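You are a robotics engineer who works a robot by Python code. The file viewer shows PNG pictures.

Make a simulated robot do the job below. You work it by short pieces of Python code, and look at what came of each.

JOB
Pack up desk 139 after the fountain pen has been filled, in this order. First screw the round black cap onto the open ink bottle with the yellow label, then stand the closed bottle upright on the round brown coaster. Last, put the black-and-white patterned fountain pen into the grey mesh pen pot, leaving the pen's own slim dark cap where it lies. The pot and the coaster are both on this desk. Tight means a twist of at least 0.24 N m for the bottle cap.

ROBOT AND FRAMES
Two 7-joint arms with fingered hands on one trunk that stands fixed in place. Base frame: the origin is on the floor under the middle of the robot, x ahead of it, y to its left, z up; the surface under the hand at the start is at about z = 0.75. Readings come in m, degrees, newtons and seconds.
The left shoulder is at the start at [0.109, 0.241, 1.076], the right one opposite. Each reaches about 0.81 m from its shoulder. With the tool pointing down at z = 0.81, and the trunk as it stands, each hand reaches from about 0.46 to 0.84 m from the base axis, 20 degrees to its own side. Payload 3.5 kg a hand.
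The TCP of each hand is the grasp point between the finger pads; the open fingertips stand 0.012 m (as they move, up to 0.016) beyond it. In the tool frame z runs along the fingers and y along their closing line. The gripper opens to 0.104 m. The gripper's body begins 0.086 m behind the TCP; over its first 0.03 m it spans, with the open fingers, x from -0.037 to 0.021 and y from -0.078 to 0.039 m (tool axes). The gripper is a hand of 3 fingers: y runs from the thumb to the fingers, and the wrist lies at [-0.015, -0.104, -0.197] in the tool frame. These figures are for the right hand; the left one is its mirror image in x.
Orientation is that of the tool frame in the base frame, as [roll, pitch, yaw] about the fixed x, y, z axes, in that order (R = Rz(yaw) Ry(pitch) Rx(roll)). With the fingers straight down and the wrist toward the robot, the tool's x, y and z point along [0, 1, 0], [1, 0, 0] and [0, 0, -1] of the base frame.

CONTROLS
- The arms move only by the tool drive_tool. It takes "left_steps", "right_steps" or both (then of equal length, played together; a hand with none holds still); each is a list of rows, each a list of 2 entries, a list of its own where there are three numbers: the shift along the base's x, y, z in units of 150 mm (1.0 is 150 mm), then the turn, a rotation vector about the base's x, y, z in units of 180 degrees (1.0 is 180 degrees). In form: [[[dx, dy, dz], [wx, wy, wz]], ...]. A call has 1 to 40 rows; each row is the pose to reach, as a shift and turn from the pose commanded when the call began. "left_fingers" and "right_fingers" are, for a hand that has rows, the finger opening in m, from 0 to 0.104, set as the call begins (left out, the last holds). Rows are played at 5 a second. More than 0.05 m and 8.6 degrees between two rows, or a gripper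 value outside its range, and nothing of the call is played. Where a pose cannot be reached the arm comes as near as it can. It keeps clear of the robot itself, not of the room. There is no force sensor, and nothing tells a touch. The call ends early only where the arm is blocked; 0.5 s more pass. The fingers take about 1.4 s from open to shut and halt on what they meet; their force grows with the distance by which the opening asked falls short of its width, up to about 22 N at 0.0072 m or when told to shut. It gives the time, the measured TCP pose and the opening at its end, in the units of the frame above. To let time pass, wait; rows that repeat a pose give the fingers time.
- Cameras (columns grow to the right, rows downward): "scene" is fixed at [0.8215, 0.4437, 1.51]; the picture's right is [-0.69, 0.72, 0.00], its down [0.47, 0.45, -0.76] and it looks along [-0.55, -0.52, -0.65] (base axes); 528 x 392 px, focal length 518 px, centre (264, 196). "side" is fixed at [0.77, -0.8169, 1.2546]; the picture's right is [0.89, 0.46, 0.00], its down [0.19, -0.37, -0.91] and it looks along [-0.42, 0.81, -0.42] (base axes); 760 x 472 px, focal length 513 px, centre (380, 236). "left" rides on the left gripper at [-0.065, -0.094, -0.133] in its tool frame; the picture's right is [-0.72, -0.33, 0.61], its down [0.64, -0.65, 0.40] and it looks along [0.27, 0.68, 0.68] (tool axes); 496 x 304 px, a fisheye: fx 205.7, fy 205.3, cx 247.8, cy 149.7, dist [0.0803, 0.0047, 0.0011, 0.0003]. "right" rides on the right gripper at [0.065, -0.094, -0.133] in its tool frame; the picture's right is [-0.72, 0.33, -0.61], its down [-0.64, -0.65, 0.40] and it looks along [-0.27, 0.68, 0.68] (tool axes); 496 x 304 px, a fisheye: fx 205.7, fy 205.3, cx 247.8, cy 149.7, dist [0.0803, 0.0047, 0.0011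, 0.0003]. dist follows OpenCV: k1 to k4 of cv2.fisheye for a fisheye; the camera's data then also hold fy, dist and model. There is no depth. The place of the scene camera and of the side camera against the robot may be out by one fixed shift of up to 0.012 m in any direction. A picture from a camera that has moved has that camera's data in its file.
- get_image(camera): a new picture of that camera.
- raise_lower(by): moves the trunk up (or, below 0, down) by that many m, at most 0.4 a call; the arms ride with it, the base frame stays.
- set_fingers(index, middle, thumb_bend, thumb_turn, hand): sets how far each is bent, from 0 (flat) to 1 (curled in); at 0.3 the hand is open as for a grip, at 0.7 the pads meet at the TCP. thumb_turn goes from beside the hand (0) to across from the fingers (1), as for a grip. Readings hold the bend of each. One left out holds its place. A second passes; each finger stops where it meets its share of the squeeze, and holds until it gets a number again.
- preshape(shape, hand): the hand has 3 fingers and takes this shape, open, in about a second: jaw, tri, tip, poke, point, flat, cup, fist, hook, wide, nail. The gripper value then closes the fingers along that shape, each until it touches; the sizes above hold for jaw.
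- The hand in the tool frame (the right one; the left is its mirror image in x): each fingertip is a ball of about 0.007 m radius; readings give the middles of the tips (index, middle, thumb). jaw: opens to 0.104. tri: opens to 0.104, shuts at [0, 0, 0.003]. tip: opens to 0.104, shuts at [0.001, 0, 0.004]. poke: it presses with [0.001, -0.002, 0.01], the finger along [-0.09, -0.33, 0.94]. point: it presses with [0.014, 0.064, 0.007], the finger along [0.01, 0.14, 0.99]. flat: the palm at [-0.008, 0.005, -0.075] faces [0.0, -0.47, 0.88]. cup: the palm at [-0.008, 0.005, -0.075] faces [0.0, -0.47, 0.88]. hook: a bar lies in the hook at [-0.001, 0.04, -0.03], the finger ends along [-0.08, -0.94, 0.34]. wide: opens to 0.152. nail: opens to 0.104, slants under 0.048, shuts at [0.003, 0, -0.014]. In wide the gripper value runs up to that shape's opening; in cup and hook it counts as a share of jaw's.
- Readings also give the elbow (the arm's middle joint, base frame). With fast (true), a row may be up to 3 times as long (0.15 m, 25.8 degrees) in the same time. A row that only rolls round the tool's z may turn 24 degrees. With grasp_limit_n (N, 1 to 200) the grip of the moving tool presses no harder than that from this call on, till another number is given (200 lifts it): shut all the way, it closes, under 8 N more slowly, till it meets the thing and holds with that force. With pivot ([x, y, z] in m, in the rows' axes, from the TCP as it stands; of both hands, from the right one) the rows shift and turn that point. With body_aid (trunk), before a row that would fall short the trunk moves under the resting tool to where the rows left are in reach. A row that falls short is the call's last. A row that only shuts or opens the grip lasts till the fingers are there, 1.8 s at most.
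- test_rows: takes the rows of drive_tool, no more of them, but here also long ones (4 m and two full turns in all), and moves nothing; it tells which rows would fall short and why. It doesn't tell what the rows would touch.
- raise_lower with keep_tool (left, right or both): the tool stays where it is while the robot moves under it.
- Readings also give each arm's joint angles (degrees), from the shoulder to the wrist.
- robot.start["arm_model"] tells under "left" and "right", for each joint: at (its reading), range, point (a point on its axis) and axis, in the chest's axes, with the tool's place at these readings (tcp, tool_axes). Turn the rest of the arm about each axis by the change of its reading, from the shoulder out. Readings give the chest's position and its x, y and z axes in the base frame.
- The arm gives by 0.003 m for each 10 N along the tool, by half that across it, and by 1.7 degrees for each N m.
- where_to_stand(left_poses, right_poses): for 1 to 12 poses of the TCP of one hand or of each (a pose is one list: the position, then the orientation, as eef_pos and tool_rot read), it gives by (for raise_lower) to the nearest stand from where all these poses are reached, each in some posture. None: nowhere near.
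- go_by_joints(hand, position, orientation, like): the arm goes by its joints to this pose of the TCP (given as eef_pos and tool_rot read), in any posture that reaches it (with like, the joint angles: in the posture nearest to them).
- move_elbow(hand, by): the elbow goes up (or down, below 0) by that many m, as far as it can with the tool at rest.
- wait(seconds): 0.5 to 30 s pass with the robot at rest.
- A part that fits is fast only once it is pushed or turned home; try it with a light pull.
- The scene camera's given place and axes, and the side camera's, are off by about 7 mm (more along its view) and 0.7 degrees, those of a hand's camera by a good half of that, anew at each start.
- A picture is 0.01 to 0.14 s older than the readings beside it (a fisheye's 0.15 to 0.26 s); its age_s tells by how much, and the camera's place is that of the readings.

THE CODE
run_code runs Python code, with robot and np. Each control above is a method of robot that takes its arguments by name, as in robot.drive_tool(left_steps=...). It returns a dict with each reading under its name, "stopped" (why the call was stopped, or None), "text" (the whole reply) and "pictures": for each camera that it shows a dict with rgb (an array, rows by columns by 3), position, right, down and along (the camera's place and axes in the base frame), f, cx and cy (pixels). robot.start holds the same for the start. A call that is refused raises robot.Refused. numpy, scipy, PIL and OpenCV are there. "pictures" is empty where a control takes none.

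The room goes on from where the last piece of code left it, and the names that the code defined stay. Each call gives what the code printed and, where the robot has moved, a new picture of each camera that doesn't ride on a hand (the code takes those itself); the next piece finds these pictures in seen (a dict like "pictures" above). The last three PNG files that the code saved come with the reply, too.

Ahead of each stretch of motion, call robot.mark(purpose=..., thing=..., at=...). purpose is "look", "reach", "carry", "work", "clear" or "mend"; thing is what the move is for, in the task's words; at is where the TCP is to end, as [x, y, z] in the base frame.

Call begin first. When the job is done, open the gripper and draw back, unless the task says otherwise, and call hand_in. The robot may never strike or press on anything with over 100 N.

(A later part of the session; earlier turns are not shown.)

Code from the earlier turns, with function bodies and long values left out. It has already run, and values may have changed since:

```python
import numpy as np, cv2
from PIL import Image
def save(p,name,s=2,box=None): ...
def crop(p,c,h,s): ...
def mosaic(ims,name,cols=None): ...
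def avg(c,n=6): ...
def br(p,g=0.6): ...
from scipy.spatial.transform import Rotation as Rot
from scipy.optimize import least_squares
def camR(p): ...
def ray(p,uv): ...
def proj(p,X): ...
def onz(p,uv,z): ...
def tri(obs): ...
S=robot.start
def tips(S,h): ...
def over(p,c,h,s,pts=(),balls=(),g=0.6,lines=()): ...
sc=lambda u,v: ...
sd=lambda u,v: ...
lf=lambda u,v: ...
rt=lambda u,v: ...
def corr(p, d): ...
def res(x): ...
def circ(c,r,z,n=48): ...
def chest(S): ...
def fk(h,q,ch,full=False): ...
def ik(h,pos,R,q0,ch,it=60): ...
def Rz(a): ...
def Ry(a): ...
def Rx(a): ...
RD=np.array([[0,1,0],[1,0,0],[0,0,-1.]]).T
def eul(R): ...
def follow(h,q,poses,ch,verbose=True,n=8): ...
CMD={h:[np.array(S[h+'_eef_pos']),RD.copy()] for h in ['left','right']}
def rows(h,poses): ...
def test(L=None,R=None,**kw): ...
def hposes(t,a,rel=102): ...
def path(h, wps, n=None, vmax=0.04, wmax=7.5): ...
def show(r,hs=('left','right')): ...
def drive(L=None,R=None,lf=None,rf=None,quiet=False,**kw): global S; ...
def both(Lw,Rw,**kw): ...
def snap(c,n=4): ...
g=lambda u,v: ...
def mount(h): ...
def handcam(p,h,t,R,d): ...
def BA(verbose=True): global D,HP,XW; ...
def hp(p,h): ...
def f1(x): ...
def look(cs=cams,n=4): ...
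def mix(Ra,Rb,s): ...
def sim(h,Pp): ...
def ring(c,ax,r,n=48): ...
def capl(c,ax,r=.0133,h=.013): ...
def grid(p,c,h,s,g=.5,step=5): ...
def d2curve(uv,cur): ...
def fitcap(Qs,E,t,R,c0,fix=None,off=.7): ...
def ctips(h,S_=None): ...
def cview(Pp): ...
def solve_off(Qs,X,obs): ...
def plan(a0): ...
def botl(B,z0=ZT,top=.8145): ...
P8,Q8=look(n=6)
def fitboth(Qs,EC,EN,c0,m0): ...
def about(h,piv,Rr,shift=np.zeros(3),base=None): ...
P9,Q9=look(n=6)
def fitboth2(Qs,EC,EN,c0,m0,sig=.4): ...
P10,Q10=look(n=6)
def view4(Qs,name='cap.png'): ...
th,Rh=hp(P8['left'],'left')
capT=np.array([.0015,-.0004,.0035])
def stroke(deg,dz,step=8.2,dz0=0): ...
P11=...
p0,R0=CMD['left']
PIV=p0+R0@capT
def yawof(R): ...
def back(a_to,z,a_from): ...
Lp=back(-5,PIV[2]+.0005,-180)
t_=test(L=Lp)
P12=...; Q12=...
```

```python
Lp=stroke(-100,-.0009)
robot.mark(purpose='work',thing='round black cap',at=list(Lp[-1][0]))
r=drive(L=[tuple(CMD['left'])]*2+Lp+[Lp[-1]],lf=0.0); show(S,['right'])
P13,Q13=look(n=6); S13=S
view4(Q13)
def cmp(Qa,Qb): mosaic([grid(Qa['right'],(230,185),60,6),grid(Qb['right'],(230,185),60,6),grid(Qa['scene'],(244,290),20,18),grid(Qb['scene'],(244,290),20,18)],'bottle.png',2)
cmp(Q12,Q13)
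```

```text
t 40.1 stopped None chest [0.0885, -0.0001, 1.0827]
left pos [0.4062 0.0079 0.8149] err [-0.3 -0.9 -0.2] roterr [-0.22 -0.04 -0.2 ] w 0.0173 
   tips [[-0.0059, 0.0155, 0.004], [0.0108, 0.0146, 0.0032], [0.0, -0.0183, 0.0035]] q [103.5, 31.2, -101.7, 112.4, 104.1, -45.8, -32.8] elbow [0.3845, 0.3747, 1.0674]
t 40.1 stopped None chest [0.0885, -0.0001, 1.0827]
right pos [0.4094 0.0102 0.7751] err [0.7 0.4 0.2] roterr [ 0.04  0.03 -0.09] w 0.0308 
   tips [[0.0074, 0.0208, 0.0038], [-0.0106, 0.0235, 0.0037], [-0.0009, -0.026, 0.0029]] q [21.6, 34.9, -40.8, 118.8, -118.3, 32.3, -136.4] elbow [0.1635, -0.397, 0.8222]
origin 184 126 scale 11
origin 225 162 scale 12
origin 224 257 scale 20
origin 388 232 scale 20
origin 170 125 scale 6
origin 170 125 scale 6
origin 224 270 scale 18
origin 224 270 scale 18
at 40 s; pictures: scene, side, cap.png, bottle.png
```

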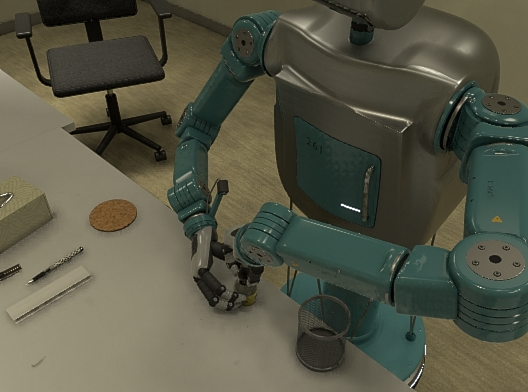

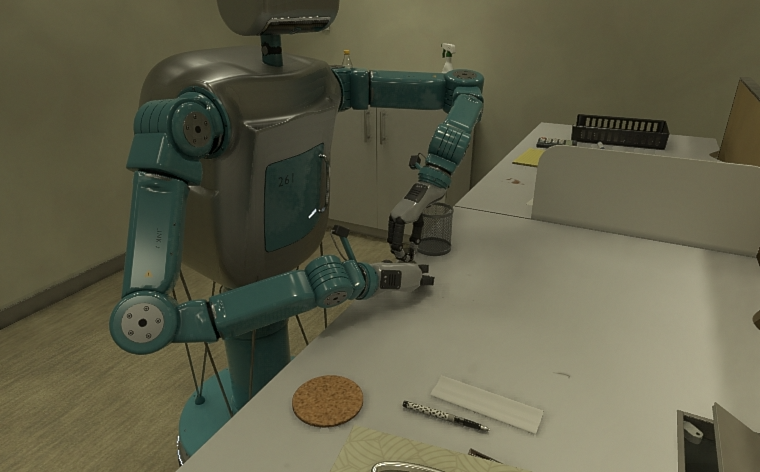

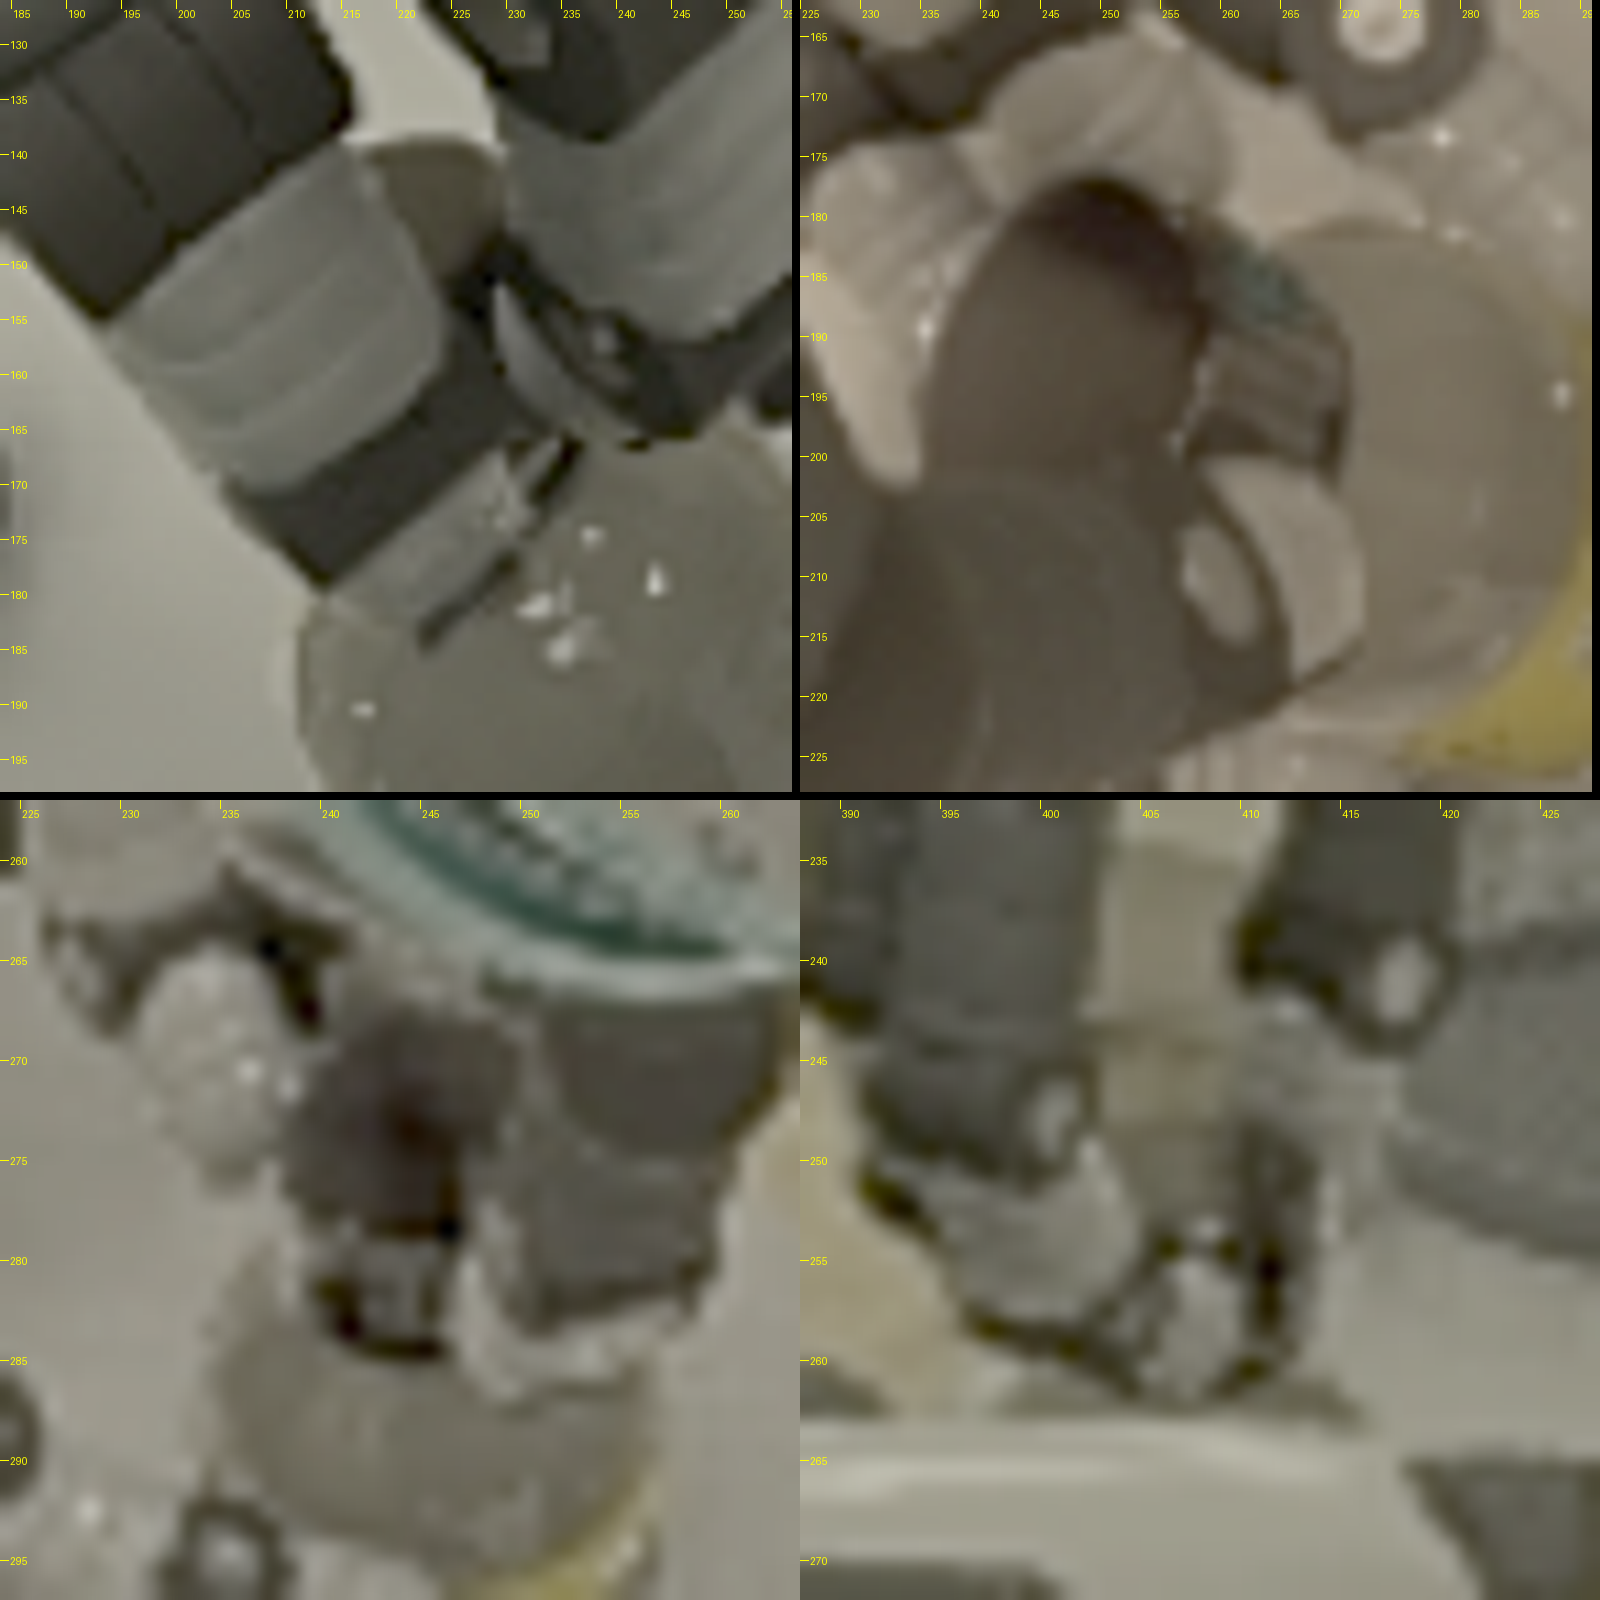

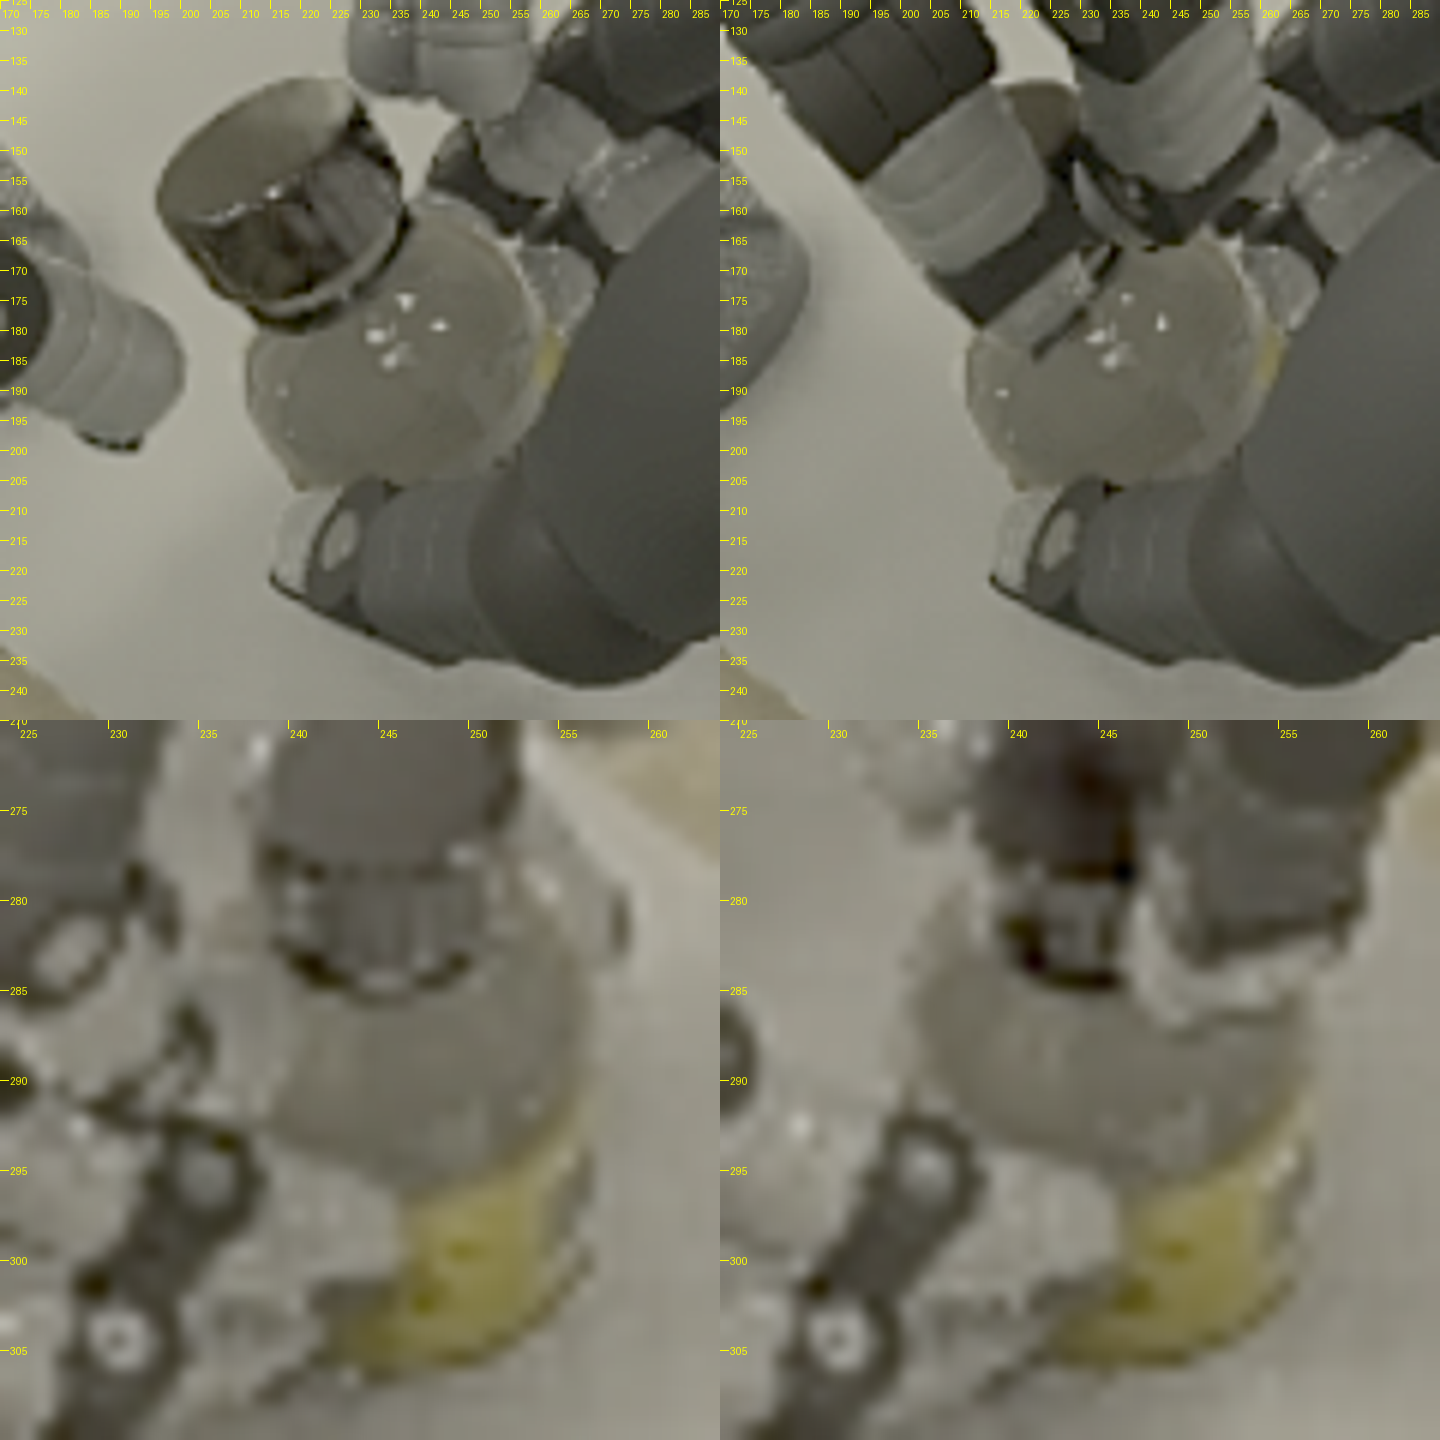

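```python
Lp=stroke(-75,-.0006)
robot.mark(purpose='work',thing='round black cap',at=list(Lp[-1][0]))
r=drive(L=Lp+[Lp[-1]],); show(S,['right'])
P14,Q14=look(n=6); S14=S
view4(Q14); cmp(Q12,Q14)
mosaic([Image.fromarray(br(p['right'])['rgb']).resize((992,608),Image.BICUBIC) for p in (P12,P14)],'right.png',1)
```

```text
t 42.6 stopped None chest [0.0886, -0.0002, 1.0829]
left pos [0.4081 0.0104 0.8137] err [ 0.5  0.1 -0.8] roterr [-0.1  0.2  0.1] w 0.0173 
   tips [[-0.0059, 0.0155, 0.004], [0.0108, 0.0146, 0.0032], [0.0, -0.0183, 0.0035]] q [99.2, 8.0, -95.6, 81.7, 121.5, -93.7, -106.7] elbow [0.4114, 0.2537, 1.0465]
t 42.6 stopped None chest [0.0886, -0.0002, 1.0829]
right pos [0.409  0.0093 0.7747] err [ 0.3 -0.5 -0.2] roterr [-0.1   0.16 -0.03] w 0.0309 
   tips [[0.0074, 0.0208, 0.0038], [-0.0099, 0.0228, 0.0031], [0.0009, -0.0263, 0.0035]] q [21.6, 34.8, -40.8, 118.8, -118.5, 32.4, -136.2] elbow [0.162, -0.3977, 0.8219]
origin 184 126 scale 11
origin 225 162 scale 12
origin 224 257 scale 20
origin 388 232 scale 20
origin 170 125 scale 6
origin 170 125 scale 6
origin 224 270 scale 18
origin 224 270 scale 18
at 43 s; pictures: scene, side, cap.png, bottle.png, right.png
```

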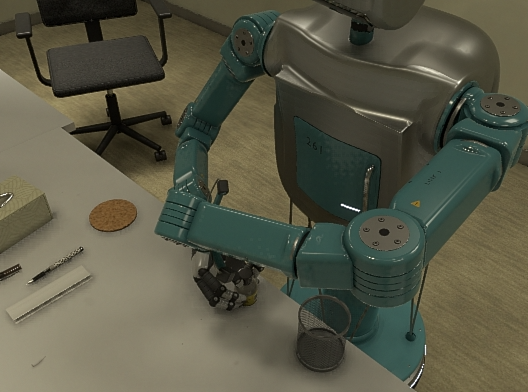

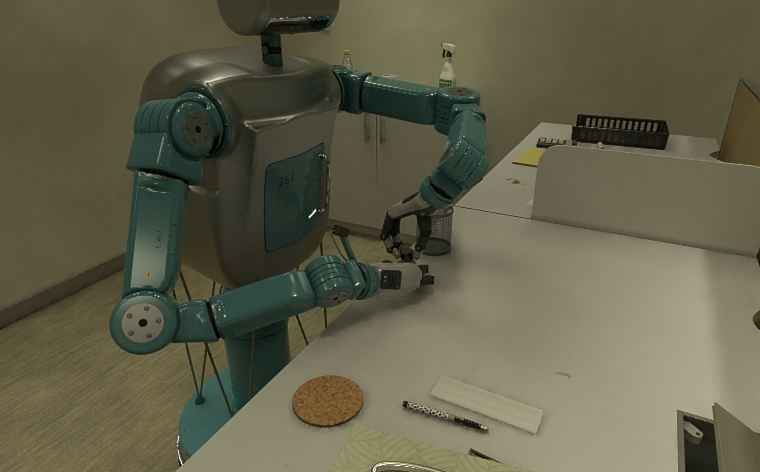

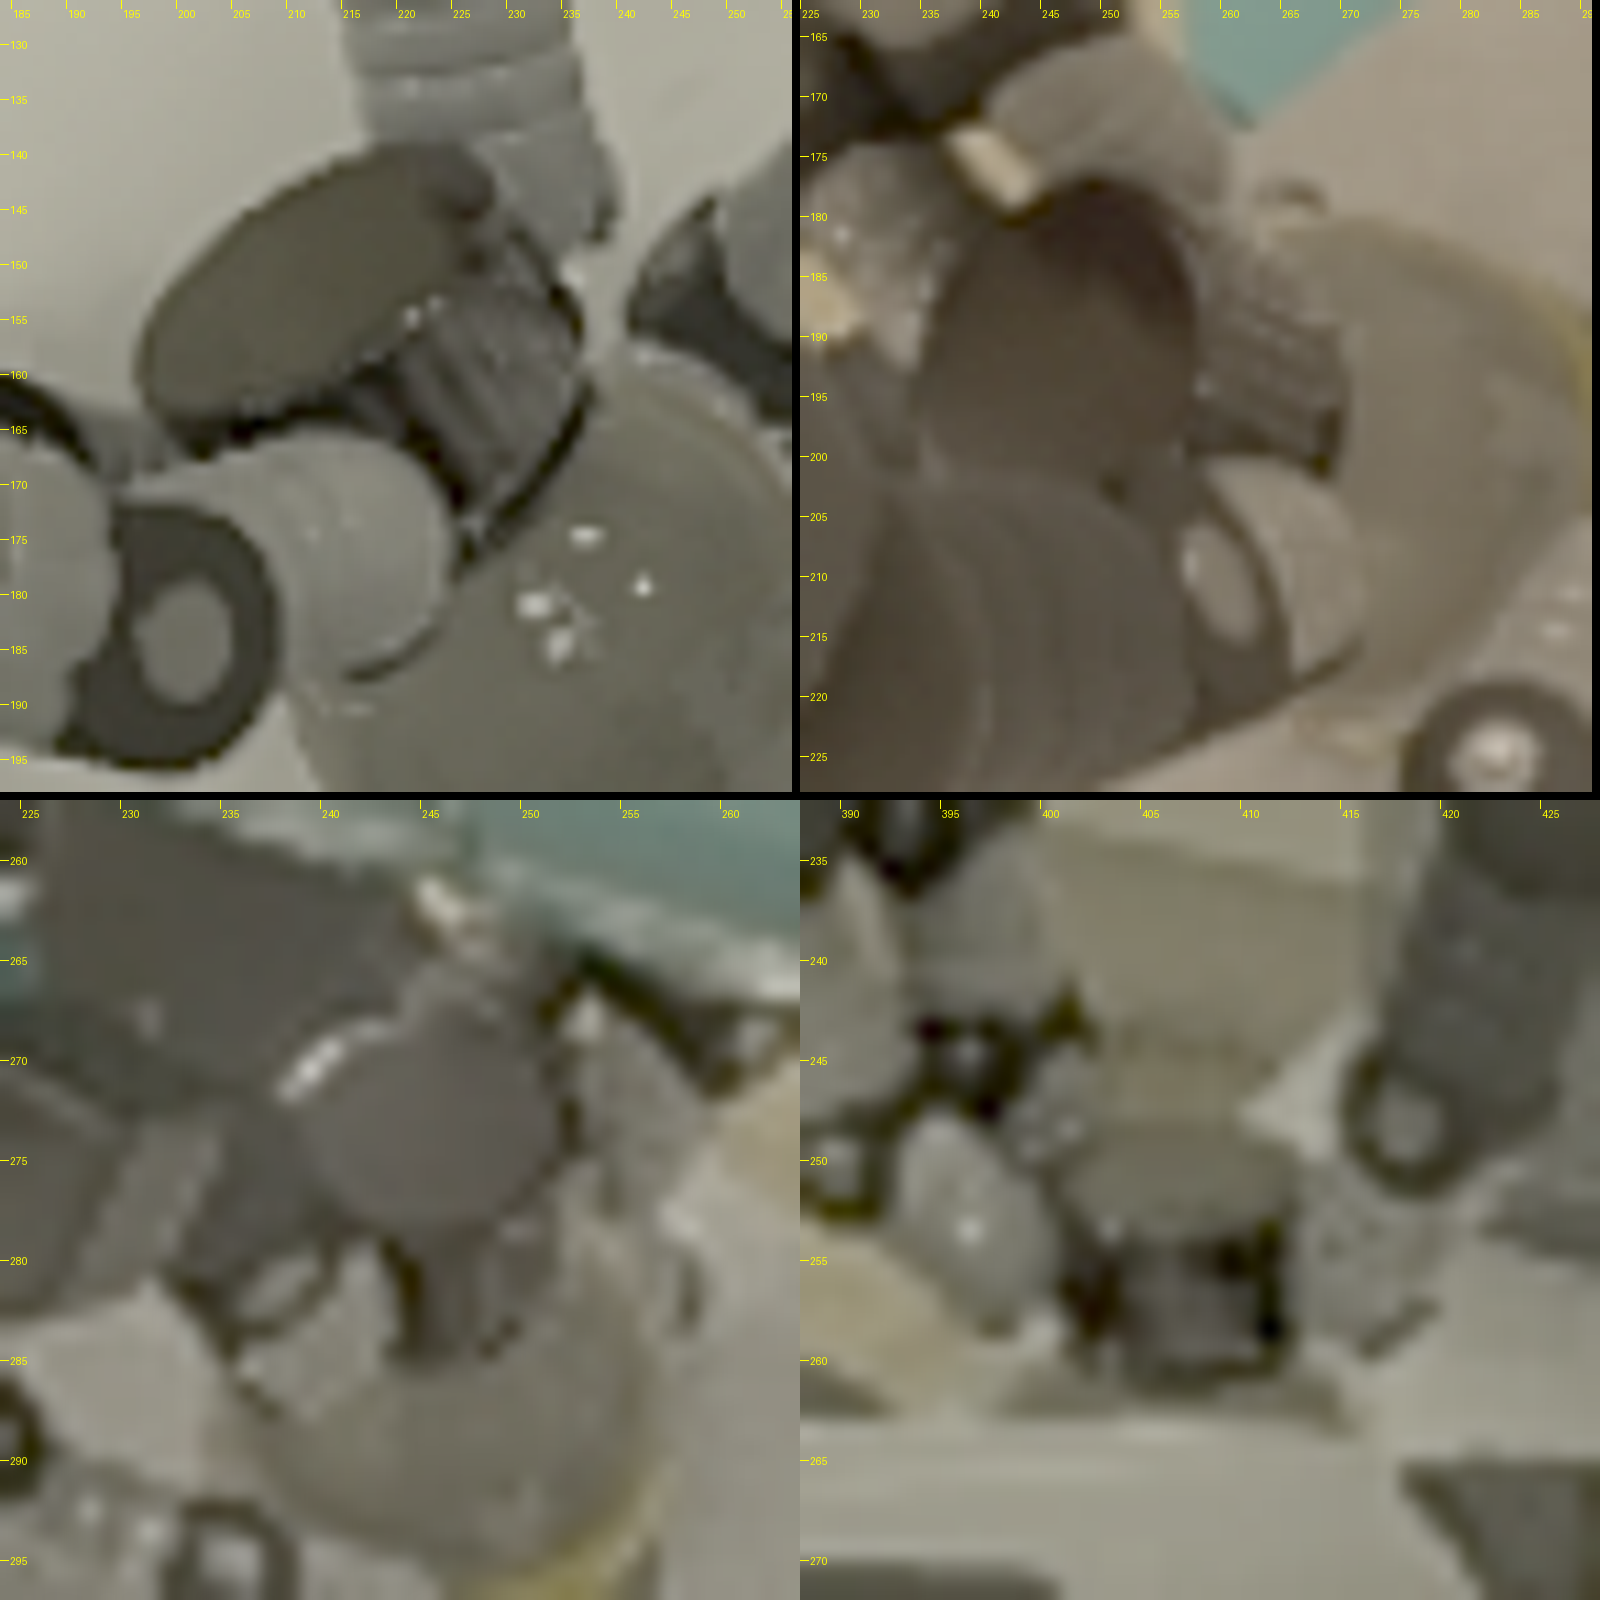

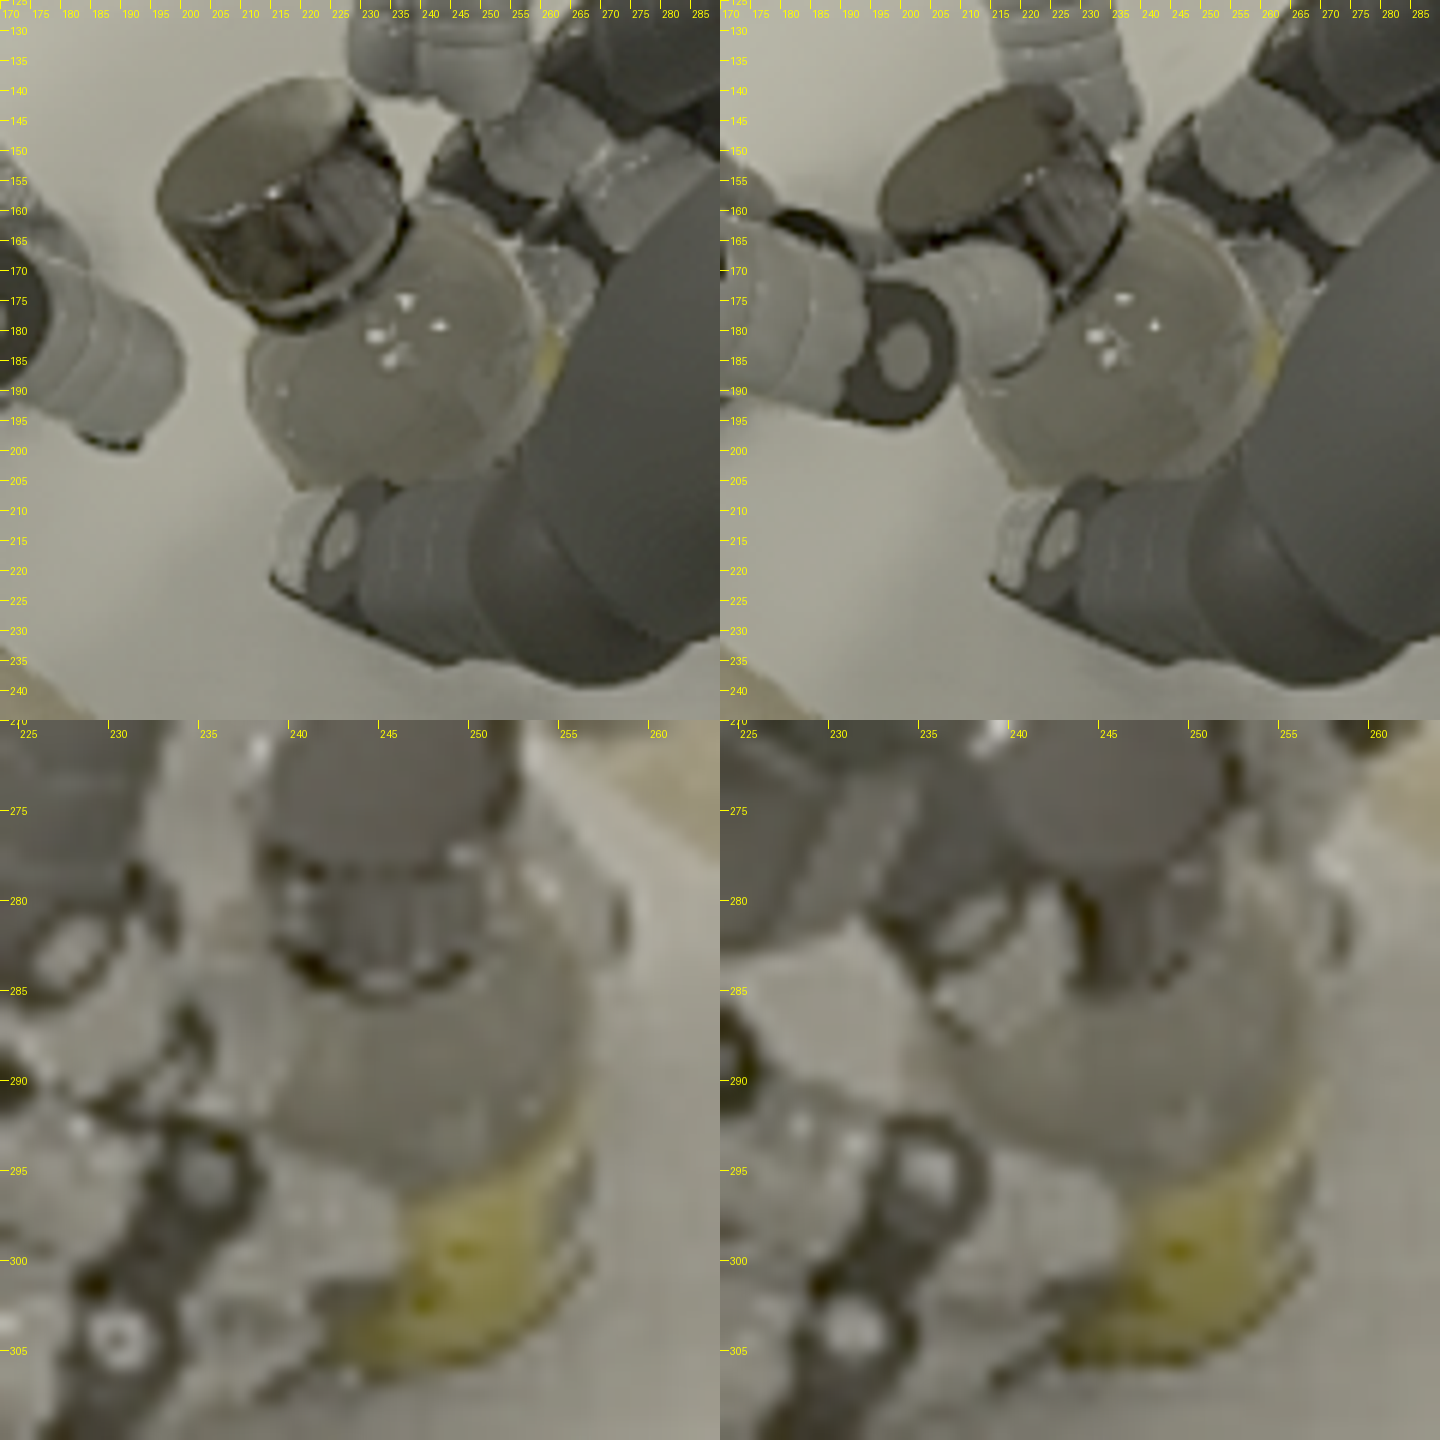

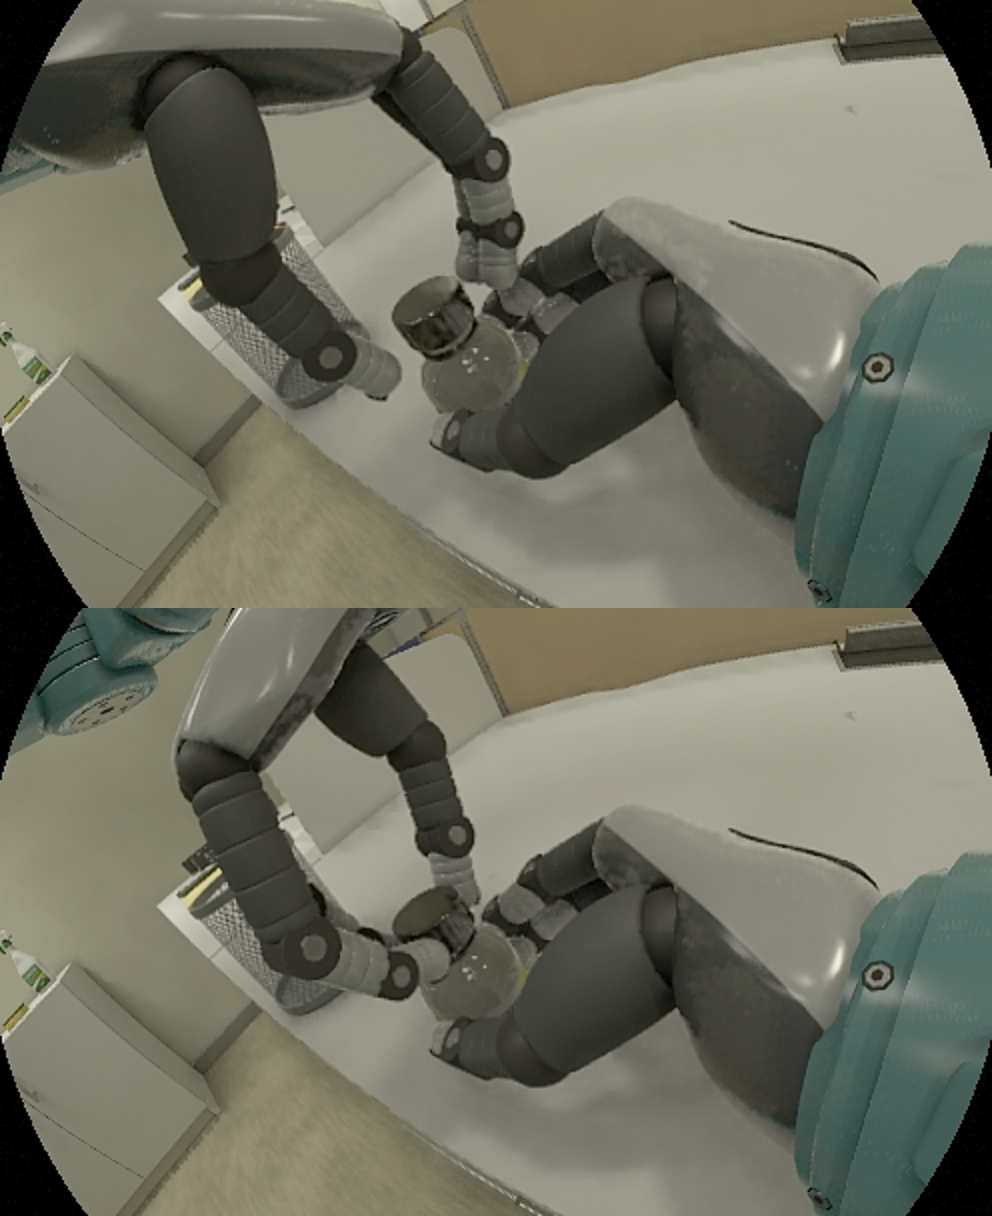

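```python
def gray(p):
    g=cv2.cvtColor(p['rgb'],cv2.COLOR_RGB2GRAY).astype(np.float32); return g
BG=[((12,172),2.),((18,188),2.),((8,205),2.),((38,180),1.8),((104,234),1.8),((107,252),1.8),((72,287),1.8),((20,245),1.8),((420,24),.6),((445,16),.6),((252,52),.8),((236,15),.9),((83,150),1.3),((128,203),1.),((425,54),.45),((268,300),.15),((150,198),.27)]
def twist(pa,pb,V0,verbose=False):
    ga,gb=gray(pa),gray(pb); out=[]
    for (u,v),dep in BG:
        w=9; x0,y0=max(u-w,0),max(v-w,0)
        A=ga[y0:v+w,x0:u+w].copy(); Bm=gb[y0:v+w,x0:u+w].copy(); W=np.eye(2,3,dtype=np.float32)
        try: cc_,W=cv2.findTransformECC(A,Bm,W,cv2.MOTION_TRANSLATION,(3,100,1e-5),None,3)
        except cv2.error: continue
        if cc_>.97:
            gx,gy=np.gradient(cv2.GaussianBlur(A,(3,3),0))[::-1]; Hs=np.array([[np.sum(gx*gx),np.sum(gx*gy)],[np.sum(gx*gy),np.sum(gy*gy)]])
            ev,U=np.linalg.eigh(Hs); Wt=U@np.diag(1/np.sqrt(.05**2+4/ev))@U.T
            o,d=ray(V0,(u,v)); out.append((o+d*dep,np.array([u,v])+W[:,2],Wt))
            if verbose: print((u,v),W[:,2],round(cc_,3))
    tcp=CMD['right'][0]
    def f(x):
        Rr=Rot.from_rotvec(x[:3]).as_matrix(); q=dict(V0); q['position']=tcp+x[3:]+Rr@(V0['position']-tcp); q['right'],q['down'],q['along']=(Rr@camR(V0)).T
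        return np.r_[np.concatenate([Wt@(proj(q,X)[0]-uv) for X,uv,Wt in out]),x[3:]/.001]
    s=least_squares(f,np.zeros(6),x_scale=.001,loss='soft_l1')
    print(len(out),'rot deg',np.degrees(s.x[:3]).round(3),'shift mm',(s.x[3:]*1000).round(2),'=> twist N m',round(-np.degrees(s.x[2])/1.7,3))
    return s.x
for nm,p in [('9',P9),('10',P10),('11',P11),('13',P13),('14',P14)]:
    print(nm,end=' '); twist(P12['right'],p['right'],Q12['right'])
```

```text
9 5 rot deg [-0.05  -0.185  0.167] shift mm [-0.02 -0.52  0.55] => twist N m -0.098
10 14 rot deg [ 0.014 -0.029  0.003] shift mm [-0.12 -0.17  0.09] => twist N m -0.002
11 7 rot deg [-0.05   0.003 -0.032] shift mm [-0.03 -0.16  0.36] => twist N m 0.019
13 10 rot deg [-0.006 -0.013 -0.035] shift mm [-0.03  0.11 -0.15] => twist N m 0.021
14 4 rot deg [-0.043  0.132  0.005] shift mm [-0.55 -0.3  -0.66] => twist N m -0.003
at 43 s; pictures: none, as the robot has not moved
```

```python
p0,R0=CMD['left']; pv=p0+R0@capT; print(pv)
Lp=back(-40,pv[2]+.0003,-180); t_=test(L=Lp)
if 'every row is in reach' in t_['text']:
    robot.mark(purpose='reach',thing='round black cap',at=list(Lp[-1][0]))
    r=drive(L=[tuple(CMD['left'])]+Lp,lf=.042)
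    P15,Q15=look(n=6); S15=S
    twist(P12['right'],P15['right'],Q12['right'])
    if r['stopped'] is None:
        Lp=stroke(-50,-.0004)
        robot.mark(purpose='work',thing='round black cap',at=list(Lp[-1][0]))
        r=drive(L=[tuple(CMD['left'])]*2+Lp+[Lp[-1]],lf=0.0); show(S,['right'])
        P16,Q16=look(n=6); S16=S
        twist(P15['right'],P16['right'],Q15['right'],True)
        view4(Q16); cmp(Q15,Q16)
```

```text
[0.408  0.0088 0.811 ]
every row is in reach
left fingertips at the last pose, as now bent (base frame): [[0.415, -0.006, 0.81], [0.426, 0.007, 0.811], [0.393, 0.02, 0.811]]
t 48.1 stopped None chest [0.0895, -0.0009, 1.0812]
left pos [0.406  0.0074 0.8138] err [-1.4  0.  -1. ] roterr [-0.13 -0.15  0.3 ] w 0.0419 
   tips [[-0.0073, 0.0278, 0.0034], [0.011, 0.0283, 0.0035], [0.0004, -0.0294, 0.0028]] q [100.2, 28.5, -100.9, 133.7, 42.5, -70.5, 74.9] elbow [0.3891, 0.3609, 1.05]
4 rot deg [-0.138  0.08   0.07 ] shift mm [-0.15 -0.5   0.07] => twist N m -0.041
t 51.3 stopped None chest [0.0884, 0.0004, 1.0804]
left pos [0.4057 0.0079 0.8141] err [-0.8 -0.5 -0.3] roterr [-0.3  0.  -0.1] w 0.0195 
   tips [[-0.0065, 0.0159, 0.0037], [0.0109, 0.0165, 0.0038], [0.0001, -0.0179, 0.0026]] q [110.5, 32.1, -109.8, 119.5, 89.5, -35.9, -5.0] elbow [0.3807, 0.376, 1.0955]
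t 51.3 stopped None chest [0.0884, 0.0004, 1.0804]
right pos [0.409  0.0094 0.775 ] err [ 0.3 -0.4  0.1] roterr [-0.1   0.16 -0.03] w 0.0305 
   tips [[0.0056, 0.0215, 0.0032], [-0.0107, 0.0231, 0.0046], [-0.0004, -0.0261, 0.0027]] q [21.6, 34.8, -40.6, 119.3, -118.8, 32.7, -135.9] elbow [0.1629, -0.3953, 0.8235]
(12, 172) [-0.1732  0.008 ] 0.984
(18, 188) [-0.034 -0.026] 0.997
(8, 205) [-0.0662  0.0332] 0.993
(38, 180) [ 0.0029 -0.0565] 0.993
(104, 234) [0.0548 0.0452] 0.992
(107, 252) [-0.0715 -0.0436] 0.983
(20, 245) [0.0418 0.0561] 0.995
(420, 24) [-0.0287 -0.0819] 0.998
(445, 16) [-0.0361 -0.0834] 0.996
(236, 15) [0.0243 0.0816] 0.989
(83, 150) [-0.1263 -0.1026] 0.997
(268, 300) [-0.5641 -0.692 ] 0.987
12 rot deg [ 0.017 -0.036 -0.006] shift mm [-0.2  -0.33 -0.49] => twist N m 0.004
origin 184 126 scale 11
origin 225 162 scale 12
origin 224 257 scale 20
origin 388 232 scale 20
origin 170 125 scale 6
origin 170 125 scale 6
origin 224 270 scale 18
origin 224 270 scale 18
at 51 s; pictures: scene, side, cap.png, bottle.png
```

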